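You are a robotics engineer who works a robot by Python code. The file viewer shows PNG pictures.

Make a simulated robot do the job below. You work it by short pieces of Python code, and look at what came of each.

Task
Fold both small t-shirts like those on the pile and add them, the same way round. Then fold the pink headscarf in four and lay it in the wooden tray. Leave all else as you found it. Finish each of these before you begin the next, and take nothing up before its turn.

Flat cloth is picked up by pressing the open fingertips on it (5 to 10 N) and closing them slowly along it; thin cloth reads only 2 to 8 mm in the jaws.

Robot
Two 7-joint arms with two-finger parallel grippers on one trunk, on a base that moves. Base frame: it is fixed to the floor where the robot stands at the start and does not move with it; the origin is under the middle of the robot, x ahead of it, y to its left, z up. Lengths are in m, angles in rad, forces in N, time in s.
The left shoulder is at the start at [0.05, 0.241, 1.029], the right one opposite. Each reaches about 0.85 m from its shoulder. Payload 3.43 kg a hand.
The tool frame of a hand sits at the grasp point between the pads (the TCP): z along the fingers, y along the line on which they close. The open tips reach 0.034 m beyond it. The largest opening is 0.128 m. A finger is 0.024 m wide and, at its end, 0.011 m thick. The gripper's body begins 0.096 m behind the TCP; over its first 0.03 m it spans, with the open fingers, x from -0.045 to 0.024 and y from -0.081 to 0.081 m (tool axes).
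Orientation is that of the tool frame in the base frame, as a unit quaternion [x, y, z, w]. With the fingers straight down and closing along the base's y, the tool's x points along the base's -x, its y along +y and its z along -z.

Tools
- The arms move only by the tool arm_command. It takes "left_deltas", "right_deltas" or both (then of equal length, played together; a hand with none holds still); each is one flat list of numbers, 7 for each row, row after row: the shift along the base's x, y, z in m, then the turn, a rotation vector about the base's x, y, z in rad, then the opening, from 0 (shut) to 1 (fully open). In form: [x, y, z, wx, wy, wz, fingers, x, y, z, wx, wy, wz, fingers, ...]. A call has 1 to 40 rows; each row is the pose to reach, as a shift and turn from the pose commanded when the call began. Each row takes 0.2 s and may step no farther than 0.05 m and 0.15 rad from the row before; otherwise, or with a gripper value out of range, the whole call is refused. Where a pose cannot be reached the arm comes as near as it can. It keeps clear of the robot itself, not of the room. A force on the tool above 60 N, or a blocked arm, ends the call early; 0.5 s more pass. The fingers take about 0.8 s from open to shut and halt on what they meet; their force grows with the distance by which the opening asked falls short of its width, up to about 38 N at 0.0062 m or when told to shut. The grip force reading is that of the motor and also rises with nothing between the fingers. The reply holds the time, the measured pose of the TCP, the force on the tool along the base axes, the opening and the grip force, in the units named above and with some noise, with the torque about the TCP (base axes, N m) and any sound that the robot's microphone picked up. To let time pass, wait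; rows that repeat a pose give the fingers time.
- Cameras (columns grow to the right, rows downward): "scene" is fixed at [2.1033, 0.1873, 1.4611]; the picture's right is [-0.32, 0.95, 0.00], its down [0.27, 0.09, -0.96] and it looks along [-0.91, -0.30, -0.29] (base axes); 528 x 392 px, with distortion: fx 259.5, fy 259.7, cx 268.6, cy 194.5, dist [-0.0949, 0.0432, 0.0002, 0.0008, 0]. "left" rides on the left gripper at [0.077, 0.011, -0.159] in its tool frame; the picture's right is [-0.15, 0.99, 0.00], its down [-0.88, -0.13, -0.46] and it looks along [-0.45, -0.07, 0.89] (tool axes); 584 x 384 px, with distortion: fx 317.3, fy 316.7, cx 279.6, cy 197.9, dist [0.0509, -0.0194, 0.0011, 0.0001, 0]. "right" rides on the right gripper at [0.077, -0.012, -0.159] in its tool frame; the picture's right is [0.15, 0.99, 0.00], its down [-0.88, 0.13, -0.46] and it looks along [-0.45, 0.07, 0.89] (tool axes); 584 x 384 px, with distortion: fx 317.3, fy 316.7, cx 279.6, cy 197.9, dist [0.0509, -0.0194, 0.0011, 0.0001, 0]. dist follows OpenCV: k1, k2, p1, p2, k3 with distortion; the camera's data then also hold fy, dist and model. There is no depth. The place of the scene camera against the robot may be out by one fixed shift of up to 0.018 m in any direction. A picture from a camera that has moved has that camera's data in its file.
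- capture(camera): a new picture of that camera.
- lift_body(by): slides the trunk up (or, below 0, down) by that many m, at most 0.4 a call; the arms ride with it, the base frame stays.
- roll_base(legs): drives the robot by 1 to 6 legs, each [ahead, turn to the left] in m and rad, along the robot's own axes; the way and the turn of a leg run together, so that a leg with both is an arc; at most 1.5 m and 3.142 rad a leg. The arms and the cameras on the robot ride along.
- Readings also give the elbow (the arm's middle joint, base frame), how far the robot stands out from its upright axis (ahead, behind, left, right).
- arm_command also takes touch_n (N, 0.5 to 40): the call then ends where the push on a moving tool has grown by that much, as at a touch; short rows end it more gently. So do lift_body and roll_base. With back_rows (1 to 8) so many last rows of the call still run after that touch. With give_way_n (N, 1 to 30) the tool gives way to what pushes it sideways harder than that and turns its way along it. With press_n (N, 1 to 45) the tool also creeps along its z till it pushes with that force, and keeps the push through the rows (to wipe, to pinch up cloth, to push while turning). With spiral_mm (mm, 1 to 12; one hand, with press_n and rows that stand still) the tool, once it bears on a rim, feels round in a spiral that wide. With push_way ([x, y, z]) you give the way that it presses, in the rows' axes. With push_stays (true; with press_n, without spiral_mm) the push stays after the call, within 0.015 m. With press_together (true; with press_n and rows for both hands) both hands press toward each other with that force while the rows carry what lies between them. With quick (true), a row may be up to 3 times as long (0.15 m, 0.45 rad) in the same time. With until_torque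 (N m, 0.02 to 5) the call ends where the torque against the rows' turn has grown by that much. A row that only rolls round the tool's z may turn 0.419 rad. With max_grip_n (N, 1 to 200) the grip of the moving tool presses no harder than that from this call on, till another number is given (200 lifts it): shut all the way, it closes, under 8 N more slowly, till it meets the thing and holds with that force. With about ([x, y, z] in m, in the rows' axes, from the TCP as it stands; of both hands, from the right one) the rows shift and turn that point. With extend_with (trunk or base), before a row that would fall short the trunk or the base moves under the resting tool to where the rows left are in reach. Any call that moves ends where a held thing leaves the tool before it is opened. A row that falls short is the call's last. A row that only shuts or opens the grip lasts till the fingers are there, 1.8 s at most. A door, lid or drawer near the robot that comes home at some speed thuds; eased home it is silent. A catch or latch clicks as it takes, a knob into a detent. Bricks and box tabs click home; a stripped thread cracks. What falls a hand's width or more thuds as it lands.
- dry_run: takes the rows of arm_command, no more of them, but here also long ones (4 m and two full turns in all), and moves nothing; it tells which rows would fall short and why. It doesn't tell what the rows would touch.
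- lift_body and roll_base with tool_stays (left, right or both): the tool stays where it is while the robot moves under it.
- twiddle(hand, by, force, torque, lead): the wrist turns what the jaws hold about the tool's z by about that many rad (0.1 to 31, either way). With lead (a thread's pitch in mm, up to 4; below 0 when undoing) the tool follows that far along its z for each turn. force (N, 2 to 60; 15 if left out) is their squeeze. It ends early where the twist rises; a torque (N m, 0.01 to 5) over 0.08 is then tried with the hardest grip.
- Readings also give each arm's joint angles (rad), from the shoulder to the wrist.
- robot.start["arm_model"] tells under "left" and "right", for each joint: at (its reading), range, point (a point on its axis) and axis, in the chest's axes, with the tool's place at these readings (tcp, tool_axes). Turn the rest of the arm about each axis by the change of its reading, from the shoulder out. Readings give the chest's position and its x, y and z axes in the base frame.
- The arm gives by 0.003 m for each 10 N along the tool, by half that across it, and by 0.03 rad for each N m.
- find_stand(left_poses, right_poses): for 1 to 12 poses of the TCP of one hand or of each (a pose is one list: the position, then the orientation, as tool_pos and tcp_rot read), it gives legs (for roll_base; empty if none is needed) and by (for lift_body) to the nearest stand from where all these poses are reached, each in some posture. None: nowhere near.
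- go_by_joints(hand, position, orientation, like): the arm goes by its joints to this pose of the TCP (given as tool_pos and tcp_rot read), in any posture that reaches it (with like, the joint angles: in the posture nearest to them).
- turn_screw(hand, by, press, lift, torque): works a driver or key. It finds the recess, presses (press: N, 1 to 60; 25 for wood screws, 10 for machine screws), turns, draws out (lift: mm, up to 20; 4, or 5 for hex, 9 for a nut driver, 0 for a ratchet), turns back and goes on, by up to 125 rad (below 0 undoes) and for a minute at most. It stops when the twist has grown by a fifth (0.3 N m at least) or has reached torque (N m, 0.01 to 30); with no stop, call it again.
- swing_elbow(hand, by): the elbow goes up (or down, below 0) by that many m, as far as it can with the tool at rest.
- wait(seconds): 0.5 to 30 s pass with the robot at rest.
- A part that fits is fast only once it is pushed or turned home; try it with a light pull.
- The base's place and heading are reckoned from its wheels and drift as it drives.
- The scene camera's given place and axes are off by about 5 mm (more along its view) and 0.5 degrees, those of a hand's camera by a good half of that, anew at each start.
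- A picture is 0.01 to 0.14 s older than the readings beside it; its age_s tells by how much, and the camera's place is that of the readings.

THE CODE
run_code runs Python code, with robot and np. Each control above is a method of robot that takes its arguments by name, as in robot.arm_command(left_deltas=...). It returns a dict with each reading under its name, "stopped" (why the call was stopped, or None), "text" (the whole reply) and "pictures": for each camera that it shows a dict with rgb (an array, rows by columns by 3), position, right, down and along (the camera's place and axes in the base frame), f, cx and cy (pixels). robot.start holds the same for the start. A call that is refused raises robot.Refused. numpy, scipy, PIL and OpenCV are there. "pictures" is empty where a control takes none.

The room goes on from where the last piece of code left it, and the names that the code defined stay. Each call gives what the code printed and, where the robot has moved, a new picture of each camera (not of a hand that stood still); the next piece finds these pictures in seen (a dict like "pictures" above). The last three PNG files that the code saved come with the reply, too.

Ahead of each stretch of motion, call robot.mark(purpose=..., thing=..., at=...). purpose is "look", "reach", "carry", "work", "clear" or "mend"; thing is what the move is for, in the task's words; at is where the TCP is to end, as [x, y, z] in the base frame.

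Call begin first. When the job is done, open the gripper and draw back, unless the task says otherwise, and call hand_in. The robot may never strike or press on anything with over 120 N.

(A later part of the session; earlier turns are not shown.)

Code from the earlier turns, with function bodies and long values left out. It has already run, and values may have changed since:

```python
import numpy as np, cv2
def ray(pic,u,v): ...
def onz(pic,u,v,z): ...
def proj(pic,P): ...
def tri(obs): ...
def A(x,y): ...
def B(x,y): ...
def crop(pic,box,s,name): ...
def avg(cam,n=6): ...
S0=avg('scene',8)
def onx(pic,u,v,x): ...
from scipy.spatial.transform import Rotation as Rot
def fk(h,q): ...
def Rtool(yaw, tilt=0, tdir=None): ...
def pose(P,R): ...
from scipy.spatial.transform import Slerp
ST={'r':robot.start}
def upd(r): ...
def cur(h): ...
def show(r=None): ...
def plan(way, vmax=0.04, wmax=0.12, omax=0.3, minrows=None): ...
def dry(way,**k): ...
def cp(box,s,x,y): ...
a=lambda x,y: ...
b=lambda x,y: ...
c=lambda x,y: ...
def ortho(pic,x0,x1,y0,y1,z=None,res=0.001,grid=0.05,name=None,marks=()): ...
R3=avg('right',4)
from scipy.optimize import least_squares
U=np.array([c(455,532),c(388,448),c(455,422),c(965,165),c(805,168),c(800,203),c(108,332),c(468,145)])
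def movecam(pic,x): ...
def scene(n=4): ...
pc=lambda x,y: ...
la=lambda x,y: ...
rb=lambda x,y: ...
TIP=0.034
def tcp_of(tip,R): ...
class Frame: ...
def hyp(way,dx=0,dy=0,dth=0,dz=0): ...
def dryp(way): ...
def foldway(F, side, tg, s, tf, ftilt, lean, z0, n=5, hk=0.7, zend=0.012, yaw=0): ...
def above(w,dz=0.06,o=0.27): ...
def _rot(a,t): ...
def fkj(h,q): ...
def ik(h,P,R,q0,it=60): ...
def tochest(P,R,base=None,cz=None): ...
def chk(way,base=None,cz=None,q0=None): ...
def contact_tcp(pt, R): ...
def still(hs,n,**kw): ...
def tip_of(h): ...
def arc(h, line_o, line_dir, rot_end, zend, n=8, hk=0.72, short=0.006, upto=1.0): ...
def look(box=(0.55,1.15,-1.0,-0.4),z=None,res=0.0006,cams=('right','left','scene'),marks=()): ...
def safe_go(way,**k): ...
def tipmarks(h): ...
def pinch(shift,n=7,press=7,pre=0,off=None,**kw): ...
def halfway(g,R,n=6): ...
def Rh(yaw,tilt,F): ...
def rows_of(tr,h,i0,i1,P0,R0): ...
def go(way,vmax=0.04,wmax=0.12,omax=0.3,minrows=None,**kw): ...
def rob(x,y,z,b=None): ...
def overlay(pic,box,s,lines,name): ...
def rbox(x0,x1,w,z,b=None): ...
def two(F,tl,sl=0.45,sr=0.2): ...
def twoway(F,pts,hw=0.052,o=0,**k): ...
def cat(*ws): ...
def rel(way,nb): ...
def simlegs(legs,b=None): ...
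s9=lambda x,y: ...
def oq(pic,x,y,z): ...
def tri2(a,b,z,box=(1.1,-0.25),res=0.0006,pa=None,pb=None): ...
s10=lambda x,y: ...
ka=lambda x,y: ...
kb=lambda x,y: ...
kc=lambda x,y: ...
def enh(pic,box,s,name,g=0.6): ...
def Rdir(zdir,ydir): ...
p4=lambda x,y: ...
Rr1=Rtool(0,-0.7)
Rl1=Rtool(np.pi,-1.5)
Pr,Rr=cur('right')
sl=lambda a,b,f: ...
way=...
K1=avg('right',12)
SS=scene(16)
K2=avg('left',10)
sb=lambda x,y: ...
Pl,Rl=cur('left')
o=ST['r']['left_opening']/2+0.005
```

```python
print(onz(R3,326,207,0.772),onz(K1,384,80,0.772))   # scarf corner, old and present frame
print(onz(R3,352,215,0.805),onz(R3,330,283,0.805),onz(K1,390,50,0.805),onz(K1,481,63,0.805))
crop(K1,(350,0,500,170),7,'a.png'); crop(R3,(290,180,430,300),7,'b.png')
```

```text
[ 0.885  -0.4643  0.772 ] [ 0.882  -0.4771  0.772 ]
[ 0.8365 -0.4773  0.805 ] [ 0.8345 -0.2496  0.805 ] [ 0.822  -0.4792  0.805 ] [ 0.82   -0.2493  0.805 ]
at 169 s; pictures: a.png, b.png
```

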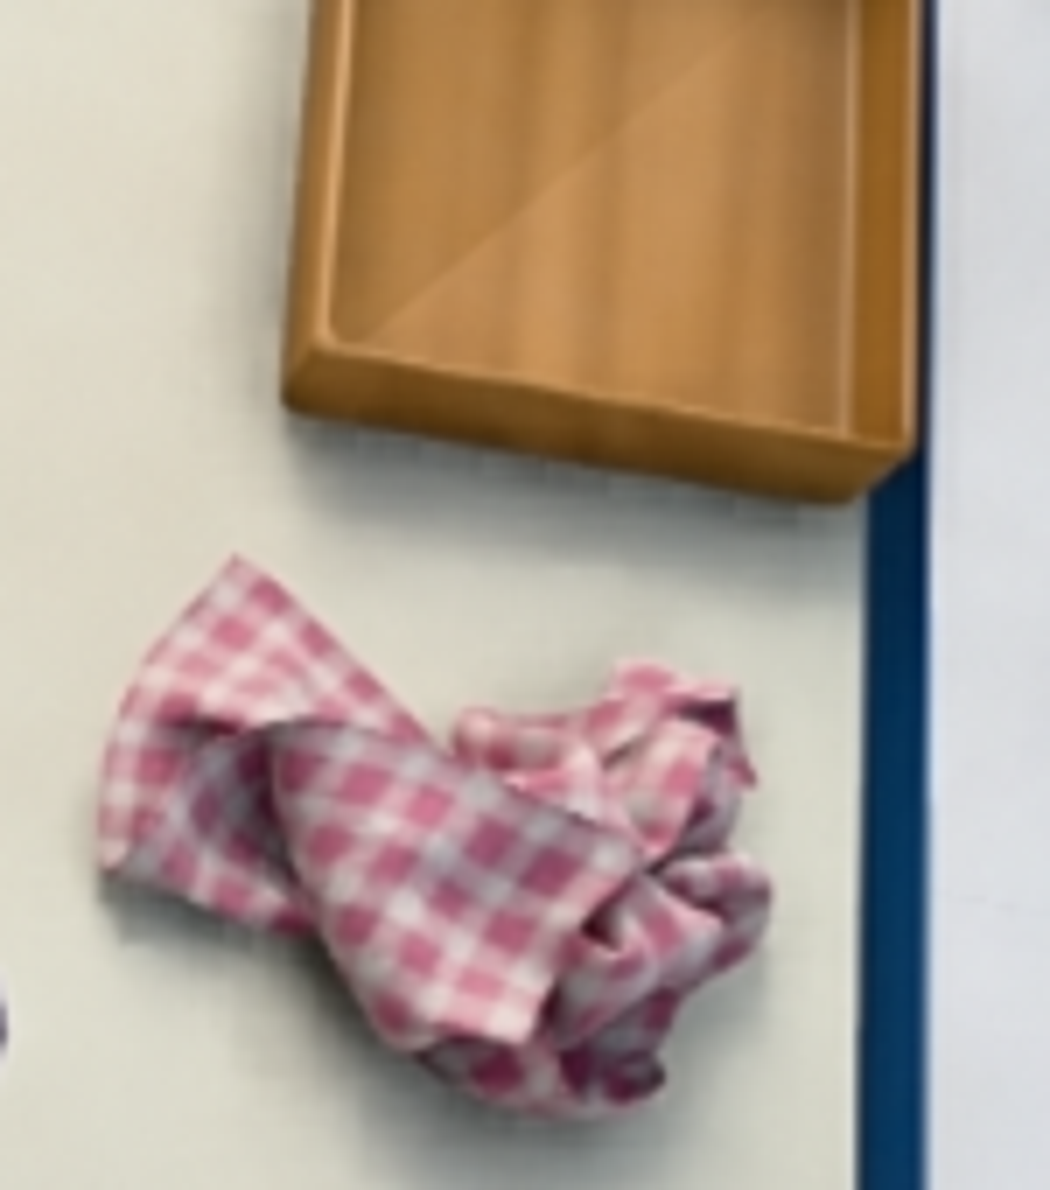

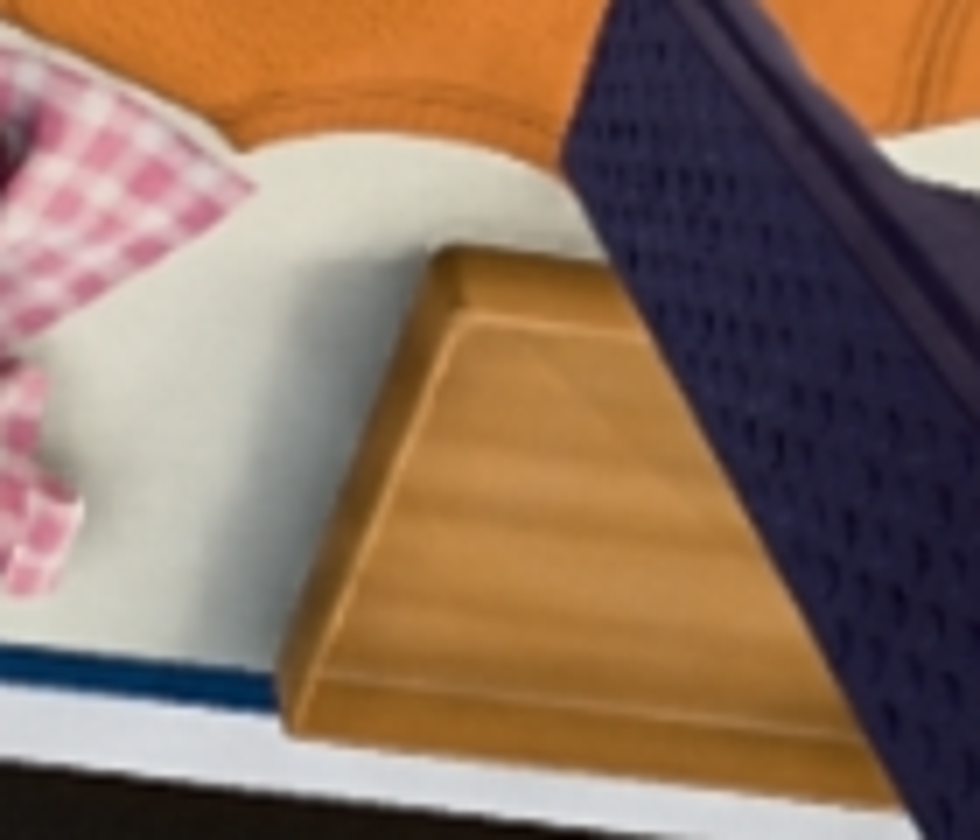

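```python
def movecam(pic,x):
    Rz=Rot.from_rotvec(x[3:6]).as_matrix(); q=dict(pic); ctr=np.array([1.0,-0.7,0.8])
    q['position']=Rz@(np.array(pic['position'])-ctr)+ctr+x[:3]
    for k in('right','down','along'): q[k]=Rz@np.array(pic[k])
    return q
W0=np.c_[np.array([[1.097,-0.595],[1.037,-0.681],[0.999,-0.663],[0.577,-0.572],[0.627,-0.667],[0.666,-0.654],[0.9885,-0.9215],[0.657,-0.910]])+[-0.006,-0.008],np.full(8,0.772)]
o=ST['r']['left_opening']/2+0.005
W1=np.array([tip_of('right'),Pl+Rl.apply([0,o,TIP]),Pl+Rl.apply([0,-o,TIP]),[1.3976,-0.5316,0.795],[1.2847,-0.6796,1.1783]])
U1=np.array([sb(290,298),cp((70,140),7,562,295),cp((70,140),7,660,307),s10(142,612),sb(612,635)])
s=least_squares(lambda x:np.r_[(proj(movecam(S0,x),np.vstack([W0,W1]))-np.vstack([U,U1])).ravel(),x[3:5]*50],np.zeros(6)); SX=s.x; print(SX,s.fun.round(1))
SS=scene(8)
for xx in (1.31,1.32,1.33): 
    P=onx(SS,*sb(385,635),xx); print(P,(proj(K1,P)[0]+.5-[220,105])*9)
Rr2=Rtool(np.radians(-84),-0.7)
Rl2=Rtool(np.pi+np.radians(30),-1.5)
way={'right':[(tcp_of([1.31,-0.64,1.32],Rr2),Rr2,0)],'left':[(tcp_of([1.175,-0.70,1.225],Rl2),Rl2,0.4)]}
chk(way); dry(way)
```

```text
[-0.0562  0.0074 -0.0067 -0.001   0.0003  0.0233] [-0.9 -0.6 -0.  -0.4  0.4 -0.3 -0.5  0.1 -0.4  0.6 -1.3 -0.5  0.9  0.4  1.2 -0.2  0.8 -0.2  0.5  0.6 -0.1  0.3  0.6  1.4 -1.3 -1.2 -0.   0. ]
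[ 1.31   -0.7305  1.1753] [543.5567 853.3778]
[ 1.32   -0.7172  1.1792] [663.5874 955.9669]
[ 1.33   -0.7039  1.1831] [ 787.9896 1062.3143]
0  r e=0.000 mg=0.39(j6) q=[ 2.4  0.5 -1.5  1.6 -1.4  1.6  1. ] l e=0.000 mg=0.07(j4) q=[ 1.3  1.3 -1.   2.4 -1.8  0.4  0.4] d=0.212
13 rows: every row is in reach
at 169 s; pictures: scene
```

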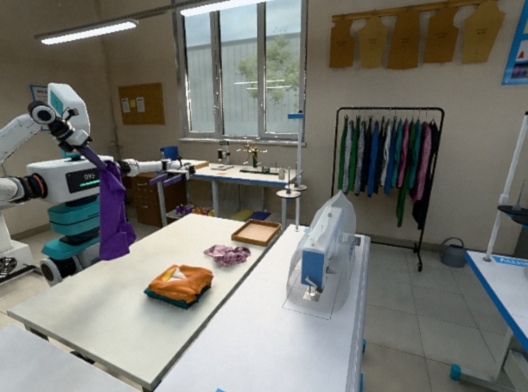

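```python
Rl2=Rtool(np.pi+np.radians(24),-1.5)
way={'right':[(tcp_of([1.31,-0.64,1.32],Rr2),Rr2,0)],'left':[(tcp_of([1.175,-0.69,1.225],Rl2),Rl2,0.4)]}
robot.mark(purpose='reach',thing='purple t-shirt, second hem corner',at=[1.28,-0.66,1.235])
if safe_go(way,wmax=0.1):
    upd(robot.wait(seconds=0.5)); show(); SS=scene(12); K2=avg('left',8); K1=avg('right',6); crop(SS,(85,130,165,230),12,'a.png'); enh(K2,(150,0,420,270),5,'b.png',g=1.0)
```

```text
15 rows: every row is in reach
t 172.9 stopped None base [1.2056, -1.1333, 1.523] chest z 1.1791
  left [1.1439, -0.7036, 1.2278] F [0.4, 0.0, 0.2] open 0.0525 grip 0.1 elb [0.683, -0.946, 1.151] q [1.223, 1.239, -0.925, 2.311, -1.316, 0.38, -0.12]
  right [1.3119, -0.662, 1.3464] F [-2.6, 1.1, -0.6] open 0.0038 grip 34.5 elb [1.578, -0.913, 1.392] q [2.407, 0.468, -1.484, 1.553, -1.405, 1.632, 0.981]
at 174 s; pictures: scene, right, left, a.png, b.png
```

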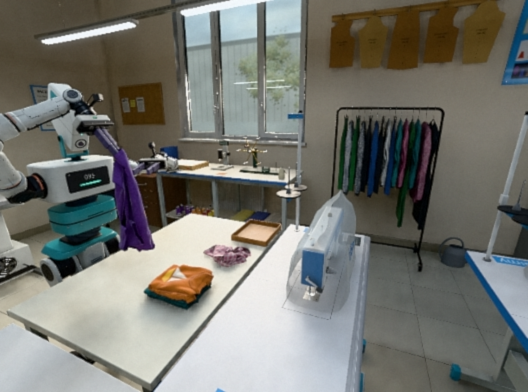

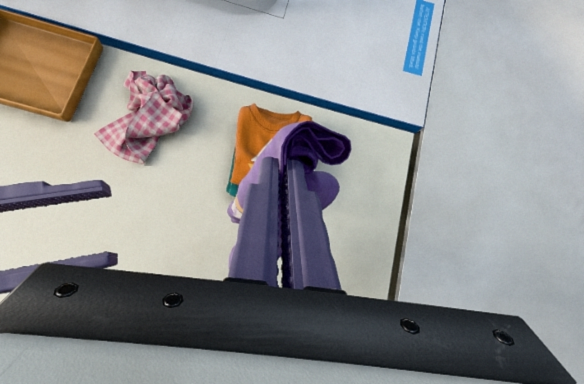

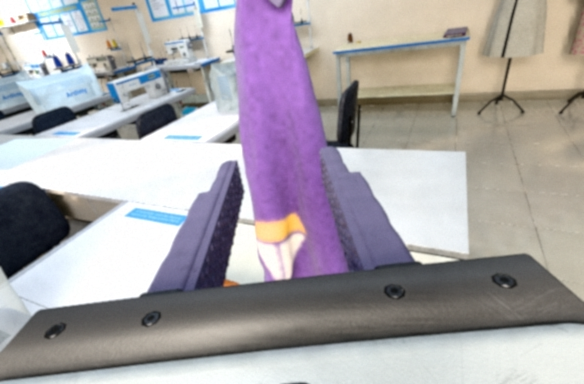

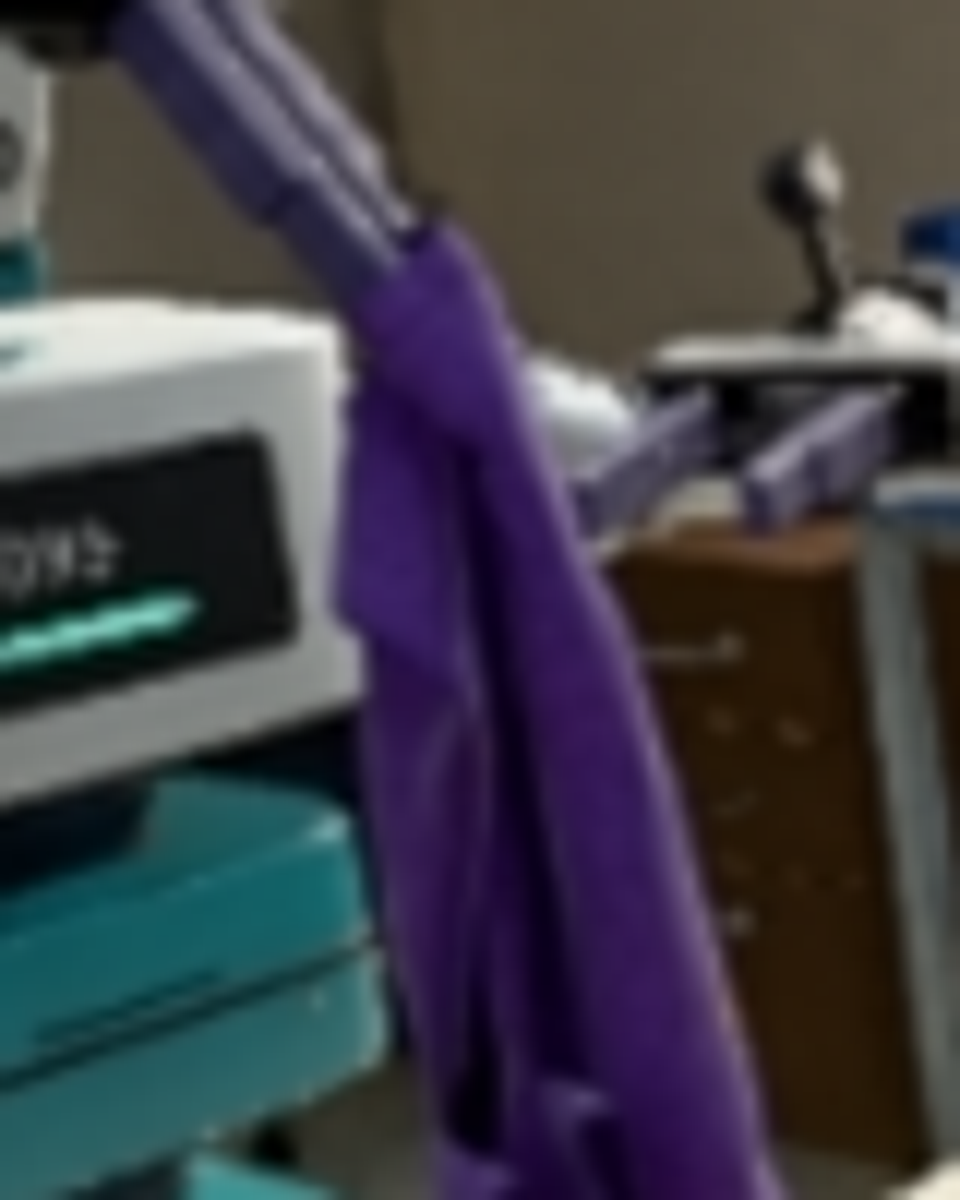

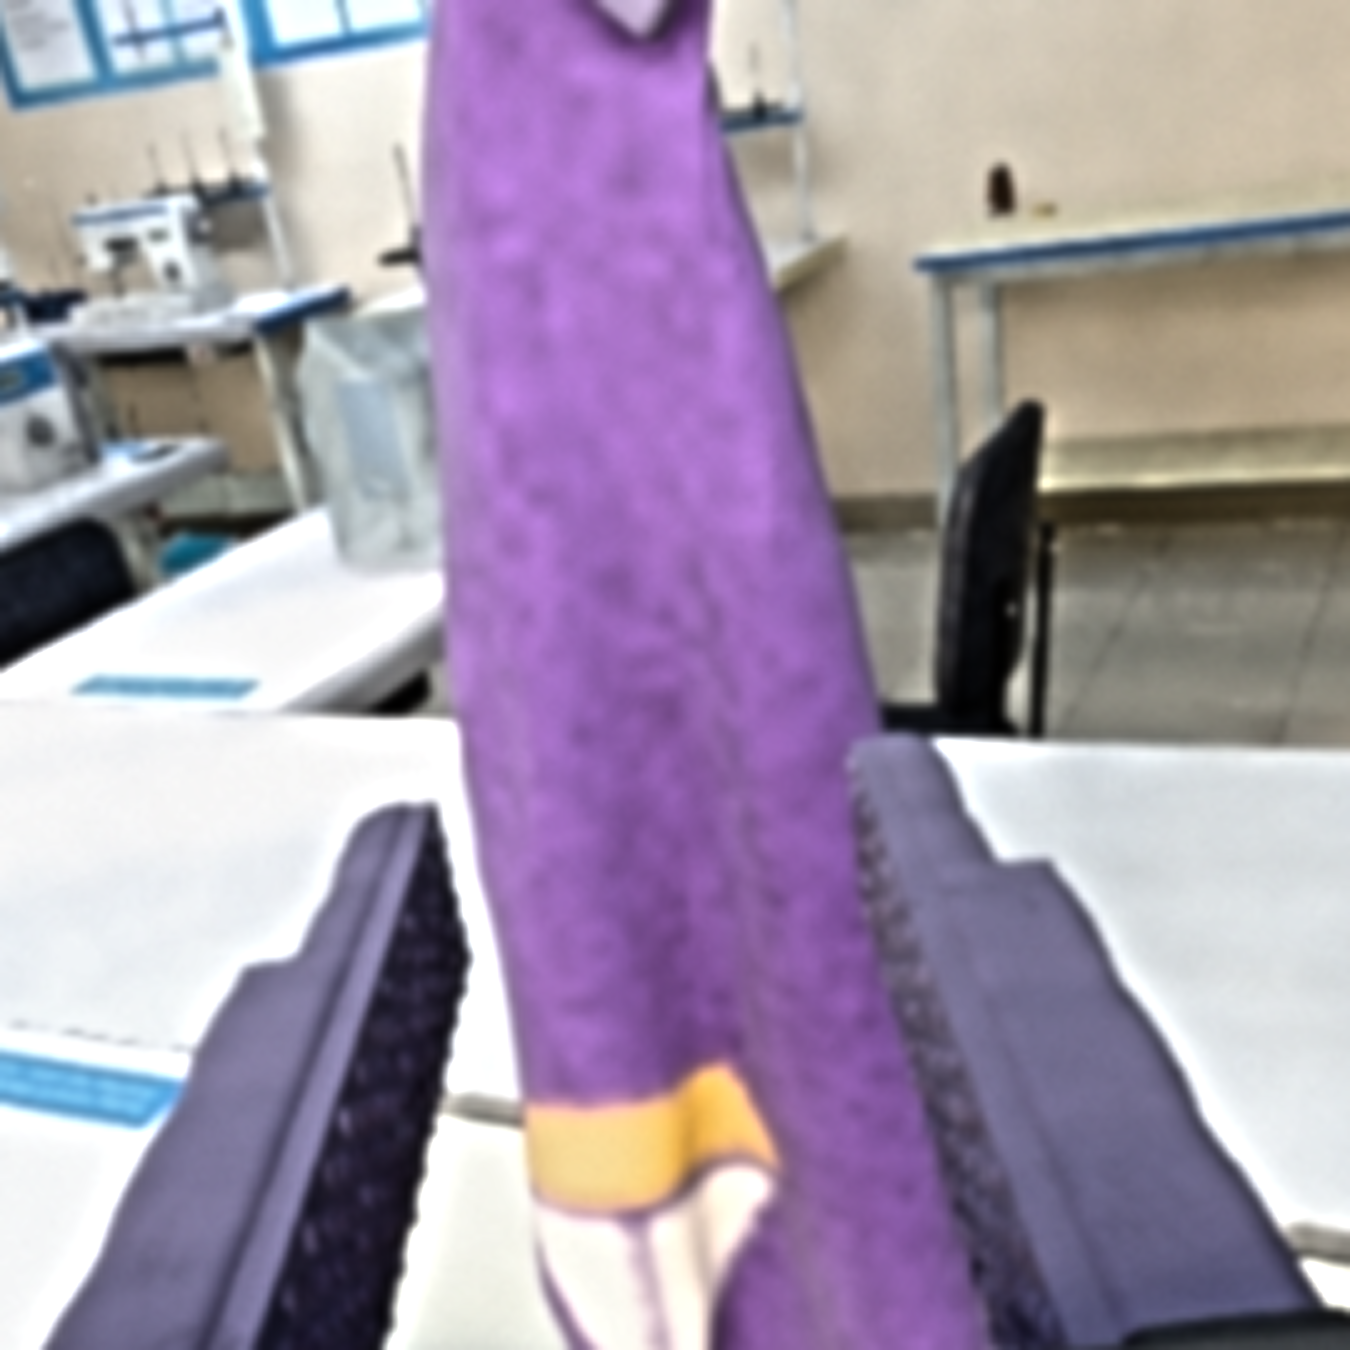

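```python
Rr3=Rtool(np.radians(-155),-0.4)
way={'right':[(tcp_of([1.32,-0.635,1.32],Rr3),Rr3,0)]}
chk(way)
if safe_go(way,wmax=0.1):
    upd(robot.wait(seconds=0.5)); show(); SS=scene(12); K2=avg('left',8); K1=avg('right',6); crop(SS,(85,130,165,230),12,'a.png'); enh(K2,(150,0,420,270),5,'b.png',g=1.0)
```

```text
0  r e=0.089 mg=0.00(j6) q=[ 2.4 -0.4 -2.3  0.2 -0.9  2.   1.4]
13 rows: right hand would fall short: row 13 (row 13: the arm would meet the robot's body; short by 0.001 m and 0.087 rad; the last pose is in reach with the trunk moved by 0.05 m; with extend_with the robot looks for a place from which the rows are in reach)
NOT RUN
at 174 s; pictures: scene
```

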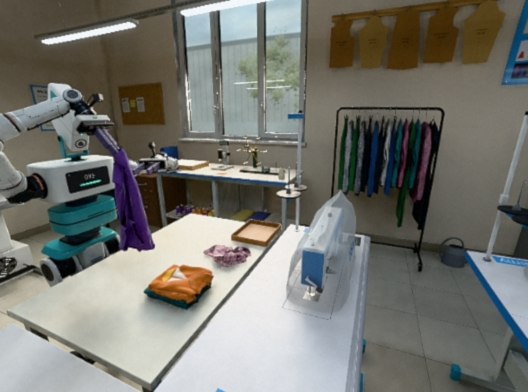

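```python
Rr3=Rtool(np.radians(-158),-0.45); Rl3=Rtool(np.pi+np.radians(15),-1.5)
way={'right':[(tcp_of([1.385,-0.69,1.27],Rr3),Rr3,0)],'left':[(tcp_of([1.23,-0.745,1.185],Rl3),Rl3,0.35)]}
chk(way)
if safe_go(way,wmax=0.1):
    upd(robot.wait(seconds=0.5)); show(); SS=scene(12); K2=avg('left',8); K1=avg('right',6); crop(SS,(65,140,145,240),12,'a.png'); enh(K2,(150,0,420,270),5,'b.png',g=1.0)
```

```text
0  r e=0.000 mg=0.17(j6) q=[ 2.7  0.1 -2.2  1.2 -0.8  1.8  1.8] l e=0.000 mg=0.11(j4) q=[ 1.2  1.1 -1.   2.4 -1.4  0.3 -0.2] d=0.216
14 rows: every row is in reach
t 177.4 stopped None base [1.2056, -1.1333, 1.523] chest z 1.1793
  left [1.1965, -0.7543, 1.1869] F [2.1, 0.9, 1.2] open 0.0465 grip 0.0 elb [0.698, -0.923, 1.131] q [1.157, 1.141, -1.018, 2.402, -1.415, 0.312, -0.136]
  right [1.3713, -0.6953, 1.3001] F [-0.7, -0.5, -0.3] open 0.0038 grip 34.3 elb [1.488, -0.935, 1.441] q [2.613, 0.162, -2.053, 1.23, -0.981, 1.934, 1.925]
at 178 s; pictures: scene, right, left, a.png, b.png
```

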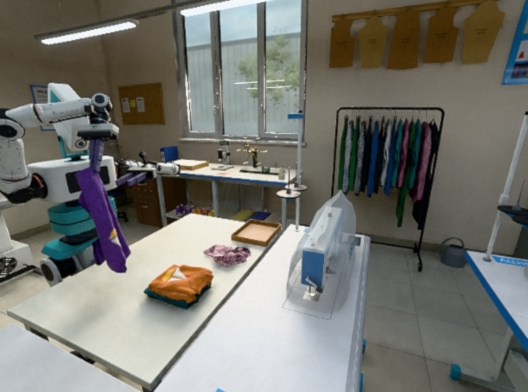

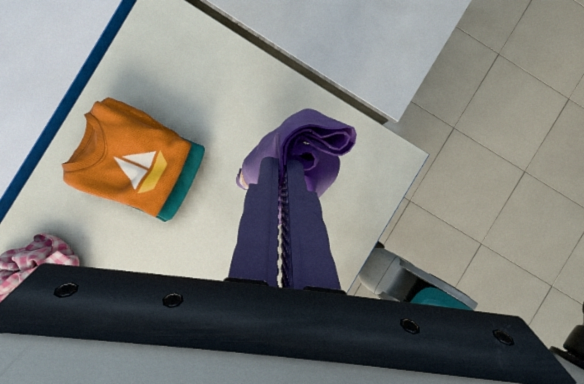

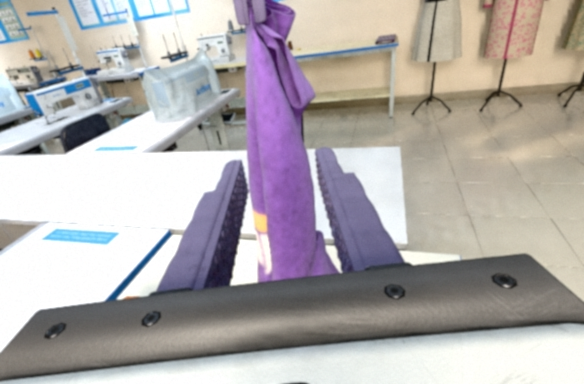

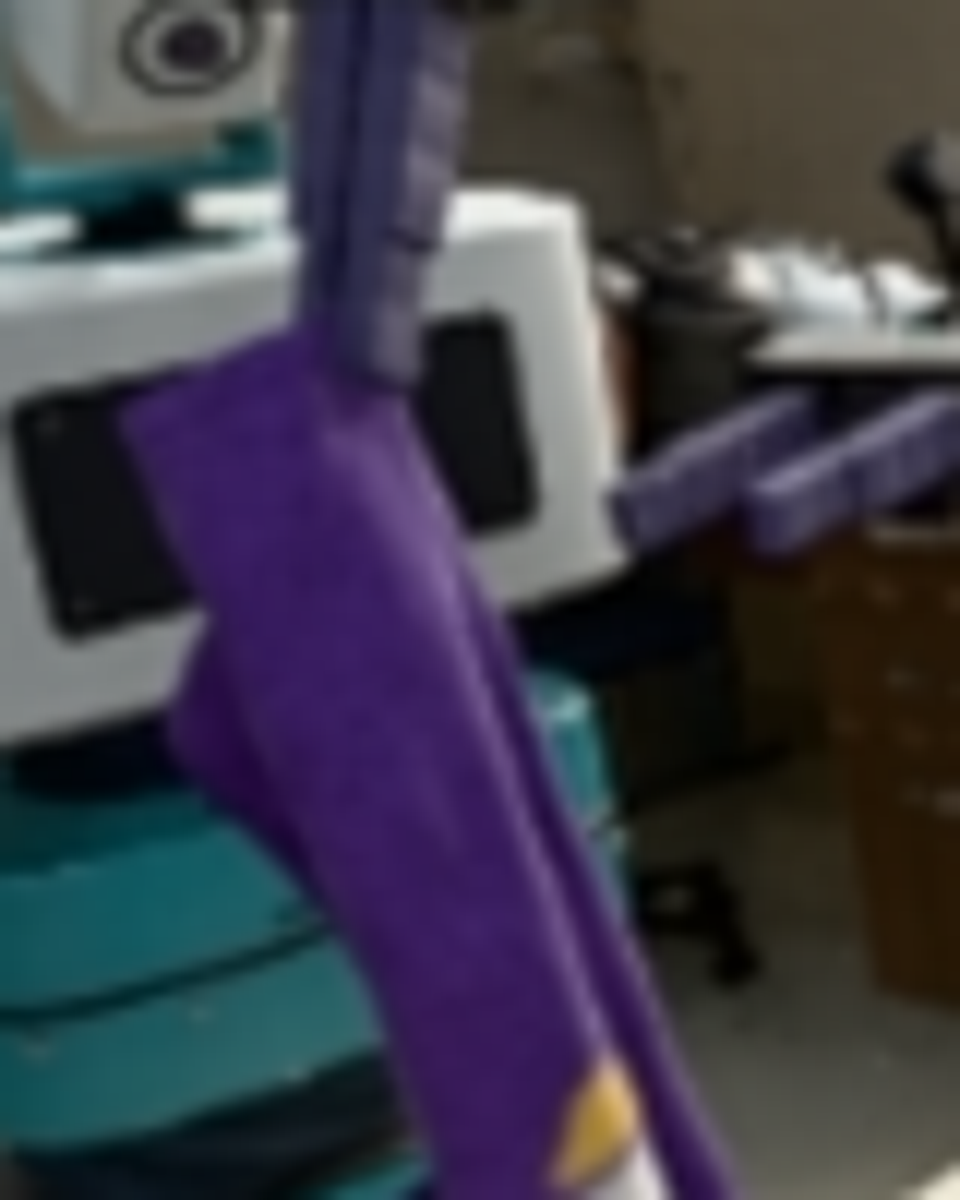

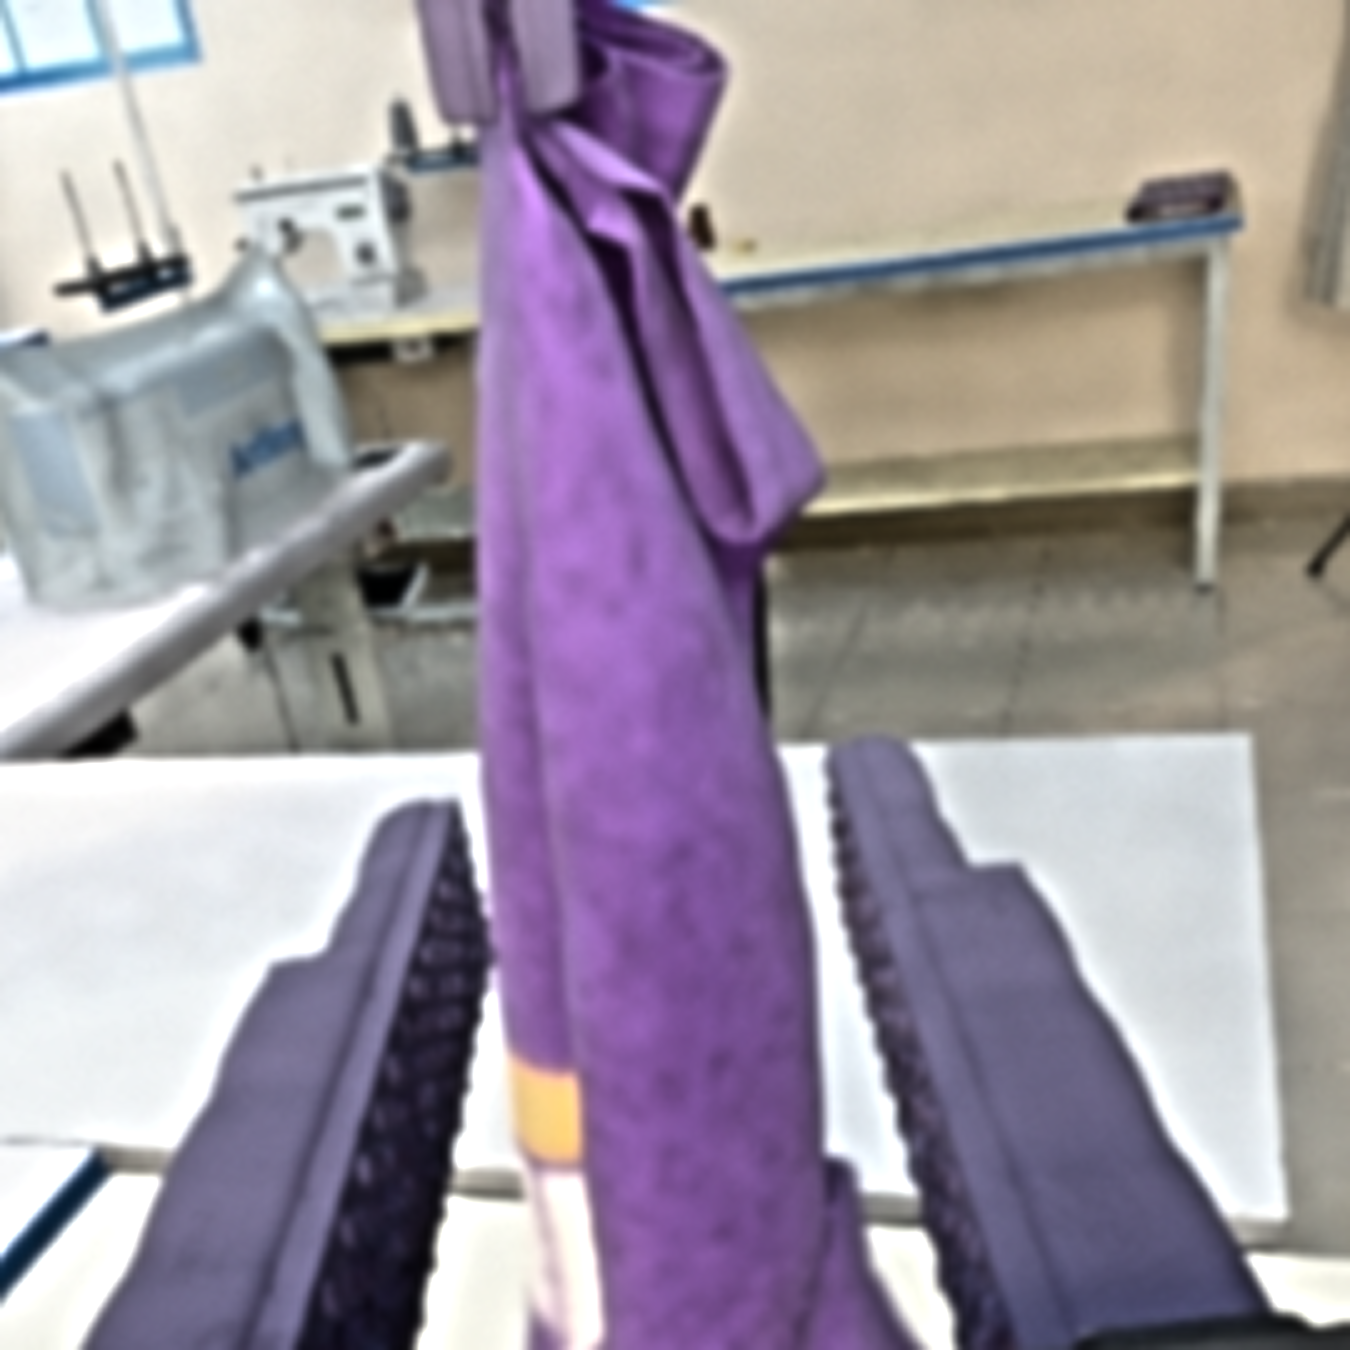

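```python
def intool(pic,P,R):
    q=dict(pic); q['position']=R.inv().apply(np.array(pic['position'])-P)
    for k in('right','down','along'): q[k]=R.inv().apply(np.array(pic[k]))
    return q
Pr,Rr=cur('right')
v1=intool(SS,np.array([1.332,-0.7394,1.2955]),Rr1); v2=intool(SS,np.array([1.3119,-0.662,1.3464]),Rr2)
Pt,e=tri([(v1,*sb(385,635)),(v2,*cp((85,130),12,338,612))]); print(Pt,e)
print('rigid',Pr+Rr.apply(Pt),'hanging',tip_of('right')+Rot.from_euler('z',np.radians(-158)).apply(Rr1.apply(Pt-[0,0,TIP])))
l5=lambda x,y:cp((150,0),5,x,y)
for nm,(x,y) in {'corner':(745,540),'gap':(672,450),'outer':(735,450),'apex':(825,470)}.items(): print(nm,[onx(K2,*l5(x,y),xx) for xx in (1.35,1.37,1.39)])
print('apex',tri([(K2,*l5(825,470)),(SS,*cp((65,140),12,168,725))]))
PV5=K2
```

```text
[-0.0724  0.0363  0.089 ] [array([0.2, 0.6]), array([ 0. , -0.6])]
rigid [ 1.3604 -0.7382  1.1882] hanging [ 1.3802 -0.7308  1.1808]
corner [array([ 1.35  , -0.7342,  1.1908]), array([ 1.37  , -0.7294,  1.1852]), array([ 1.39  , -0.7247,  1.1795])]
gap [array([ 1.35  , -0.7221,  1.2087]), array([ 1.37  , -0.7166,  1.2042]), array([ 1.39  , -0.711 ,  1.1998])]
outer [array([ 1.35  , -0.7342,  1.2077]), array([ 1.37  , -0.7294,  1.2031]), array([ 1.39  , -0.7247,  1.1986])]
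apex [array([ 1.35  , -0.7507,  1.2026]), array([ 1.37  , -0.7471,  1.1977]), array([ 1.39  , -0.7434,  1.1928])]
apex (array([ 1.4467, -0.7314,  1.1758]), [array([-1.1,  2.7]), array([-0.7, -0.7])])
at 178 s; pictures: none, as the robot has not moved
```

```python
azl=np.radians(10); dl=np.array([np.cos(azl),np.sin(azl),0])
Rl4=Rot.from_rotvec(-0.22*dl)*Rtool(np.pi+azl,-1.5); print(Rl4.as_matrix())
c0=np.array([1.37,-0.733,1.199])
way={'left':[(tcp_of(c0-0.035*dl,Rl4),Rl4,0.27)]}
if safe_go(way,vmax=0.025):
    show(); K2=avg('left',8); enh(K2,(180,0,400,220),6,'b.png',g=1.0)
```

```text
[[ 0.0319  0.1695  0.985 ]
 [ 0.2267 -0.9611  0.158 ]
 [ 0.9735  0.2182 -0.069 ]]
5 rows: every row is in reach
t 179.9 stopped None base [1.2056, -1.1333, 1.523] chest z 1.1812
  left [1.3026, -0.7446, 1.2013] F [2.5, 1.1, 0.3] open 0.0333 grip 0.0 elb [0.789, -0.825, 1.12] q [1.286, 0.71, -1.122, 2.201, -1.778, 0.412, 0.396]
  right [1.3716, -0.6952, 1.2998] F [0.0, -0.2, -0.9] open 0.0038 grip 34.4 elb [1.49, -0.934, 1.442] q [2.609, 0.169, -2.051, 1.237, -0.977, 1.929, 1.927]
at 180 s; pictures: scene, left, b.png
```

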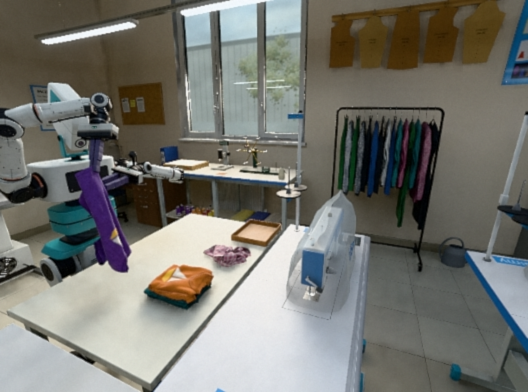

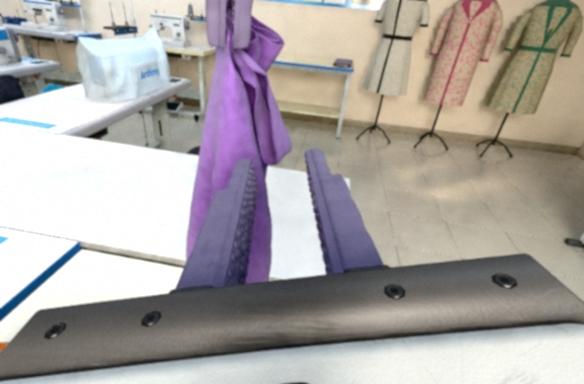

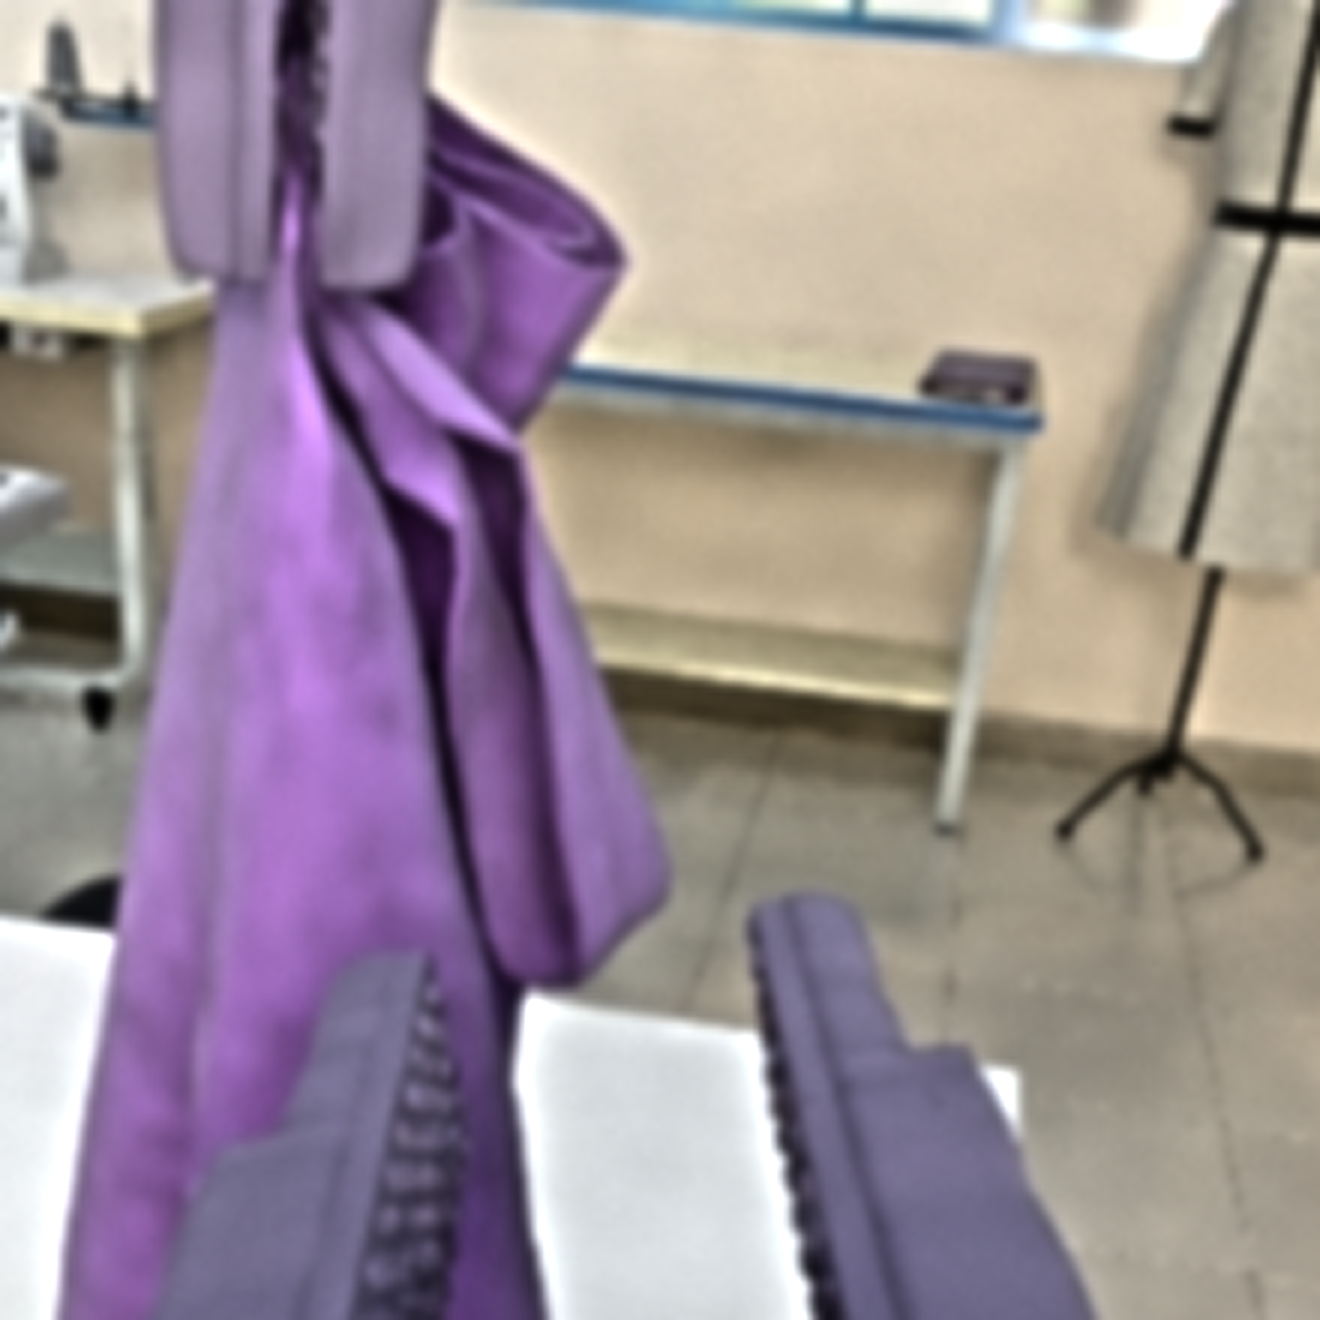

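```python
l6=lambda x,y:cp((180,0),6,x,y)
Pc,e=tri([(PV5,*l5(745,542)),(K2,*l6(550,985))]); print('corner',Pc,e)
Pk,e=tri([(PV5,*l5(630,245)),(K2,*l6(455,528))]); print('inner kink',Pk,e)
Pk2,e=tri([(PV5,*l5(665,195)),(K2,*l6(520,445))]); print('outer kink',Pk2,e)
Pl,Rl=cur('left')
for nm,P in (('corner',Pc),('ik',Pk),('ok',Pk2)): print(nm,Rl.inv().apply(P-tip_of('left')))
for (x,y) in ((480,900),(455,780),(445,680)):
    P=onx(K2,*l6(x,y),Pc[0]); print('inner edge',Rl.inv().apply(P-tip_of('left')))
```

```text
corner [ 1.383  -0.7264  1.1811] [array([ 0.1, -0.1]), array([-0.2,  0.1])]
inner kink [ 1.3699 -0.7139  1.2421] [array([ 0.2, -0.1]), array([-0.2,  0.1])]
outer kink [ 1.3884 -0.7172  1.2483] [array([ 0.3, -0.3]), array([-0.5,  0.4])]
corner [-0.0127 -0.0085  0.0495]
ik [ 0.0491 -0.0093  0.0342]
ok [ 0.0549 -0.0017  0.0514]
inner edge [ 0.0003 -0.0158  0.0503]
inner edge [ 0.0169 -0.0161  0.0498]
inner edge [ 0.0297 -0.015   0.0491]
at 180 s; pictures: none, as the robot has not moved
```

```python
way={'left':[(Pl+Rl.apply([0.001,-0.003,0.03]),Rl,0.27),(Pl+Rl.apply([0.001,-0.003,0.074]),Rl,0.27)]}
if safe_go(way,vmax=0.015):
    show(); K2=avg('left',8); enh(K2,(180,20,400,240),6,'b.png',g=1.0); crop(scene(8),(65,140,145,240),12,'a.png')
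```

```text
5 rows: every row is in reach
t 181.5 stopped None base [1.2056, -1.1333, 1.523] chest z 1.1788
  left [1.3744, -0.7294, 1.1964] F [1.4, 0.7, -0.1] open 0.0333 grip 0.1 elb [0.861, -0.789, 1.108] q [1.293, 0.449, -1.157, 2.03, -2.007, 0.459, 0.532]
  right [1.3713, -0.6952, 1.2999] F [-0.7, 0.1, -0.9] open 0.0038 grip 34.4 elb [1.489, -0.934, 1.44] q [2.611, 0.166, -2.051, 1.229, -0.977, 1.934, 1.922]
at 183 s; pictures: scene, left, b.png, a.png
```

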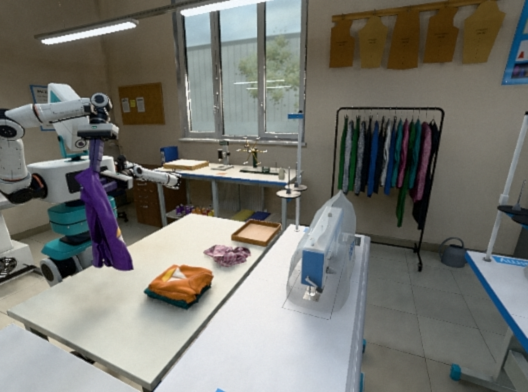

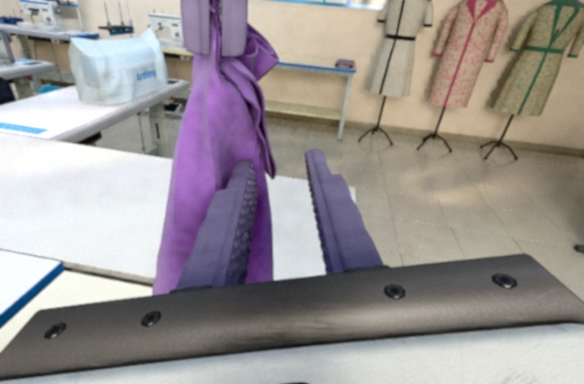

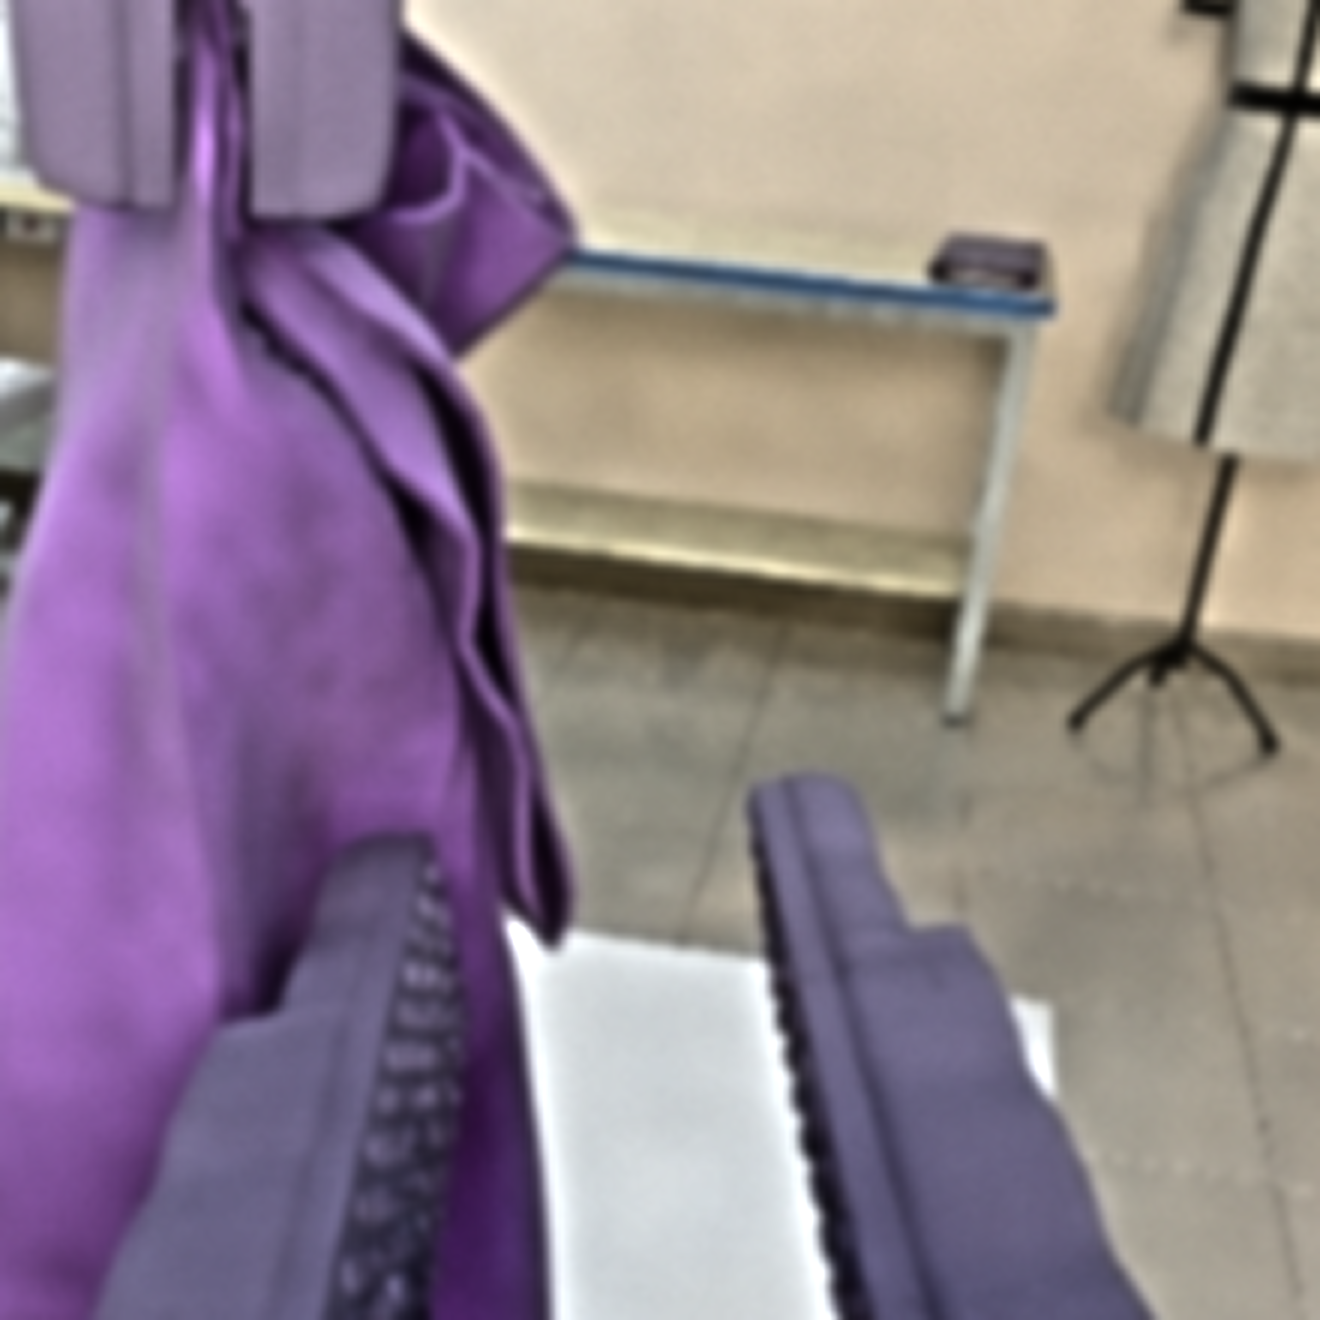

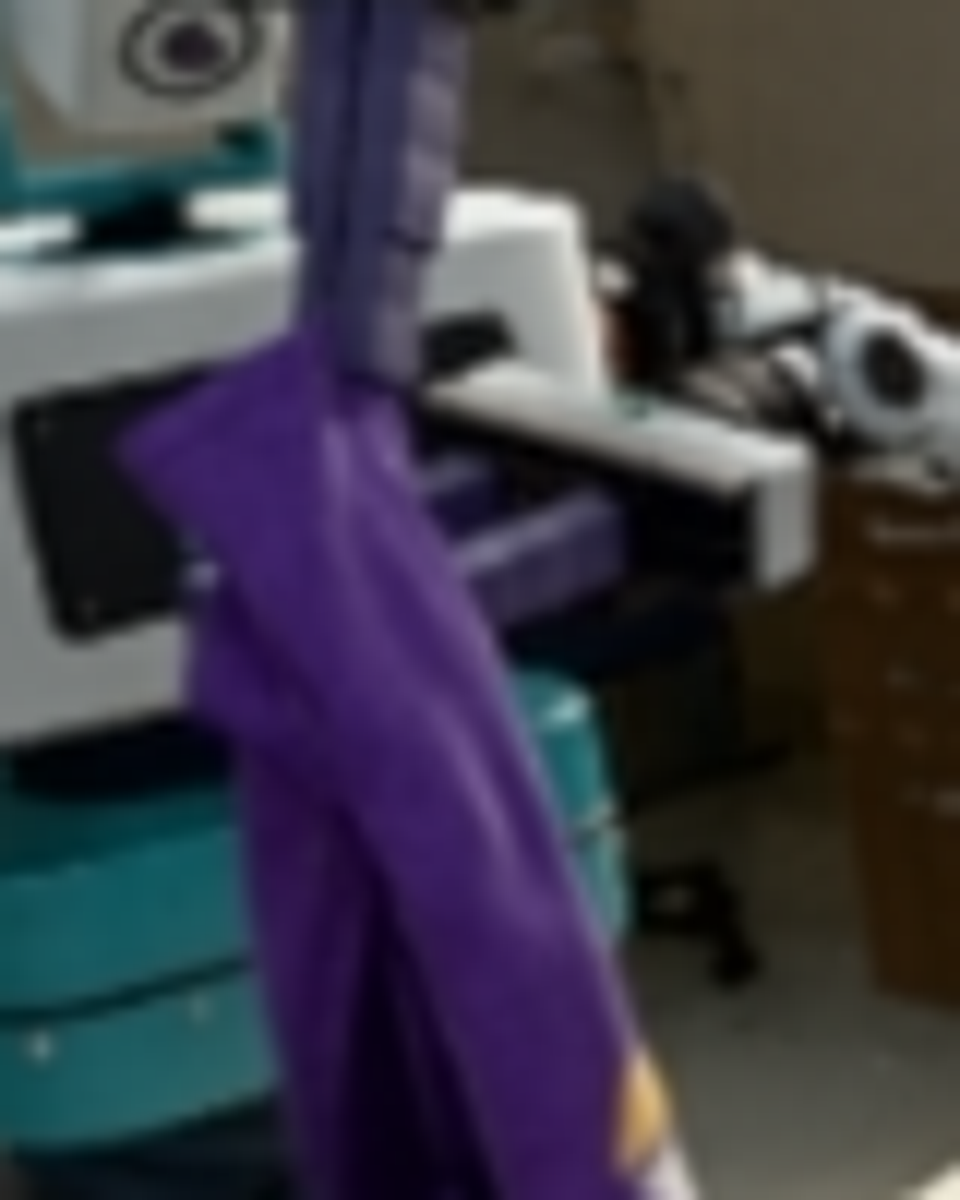

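```python
l6a=lambda x,y:cp((180,0),6,x,y)
Pl,Rl=cur('left')
Rl5=Rtool(np.pi+np.radians(16),-1.5); d5=Rl5.apply([0,0,1])
robot.mark(purpose='mend',thing='purple t-shirt, hand the hem corner over to the left hand',at=[1.35,-0.70,1.25])
way={'left':[(Pl+Rl.apply([0.008,0,-0.05]),Rl,0.22),(tcp_of([1.335,-0.705,1.246],Rl5),Rl5,0.19)]}
if safe_go(way,vmax=0.025):
    upd(robot.wait(seconds=0.5)); show(); K2=avg('left',8); enh(K2,(180,20,400,240),6,'b.png',g=1.0); SS=scene(8); crop(SS,(65,140,145,240),12,'a.png')
```

```text
5 rows: every row is in reach
t 184.7 stopped None base [1.2056, -1.1333, 1.523] chest z 1.18
  left [1.3028, -0.7141, 1.2486] F [1.9, 0.4, 1.0] open 0.0245 grip 0.0 elb [0.801, -0.811, 1.149] q [1.414, 0.665, -1.087, 2.147, -1.941, 0.513, 0.44]
  right [1.3713, -0.6952, 1.3004] F [-1.2, -0.1, -0.5] open 0.0038 grip 34.6 elb [1.489, -0.934, 1.442] q [2.611, 0.166, -2.051, 1.23, -0.977, 1.934, 1.923]
at 186 s; pictures: scene, left, b.png, a.png
```

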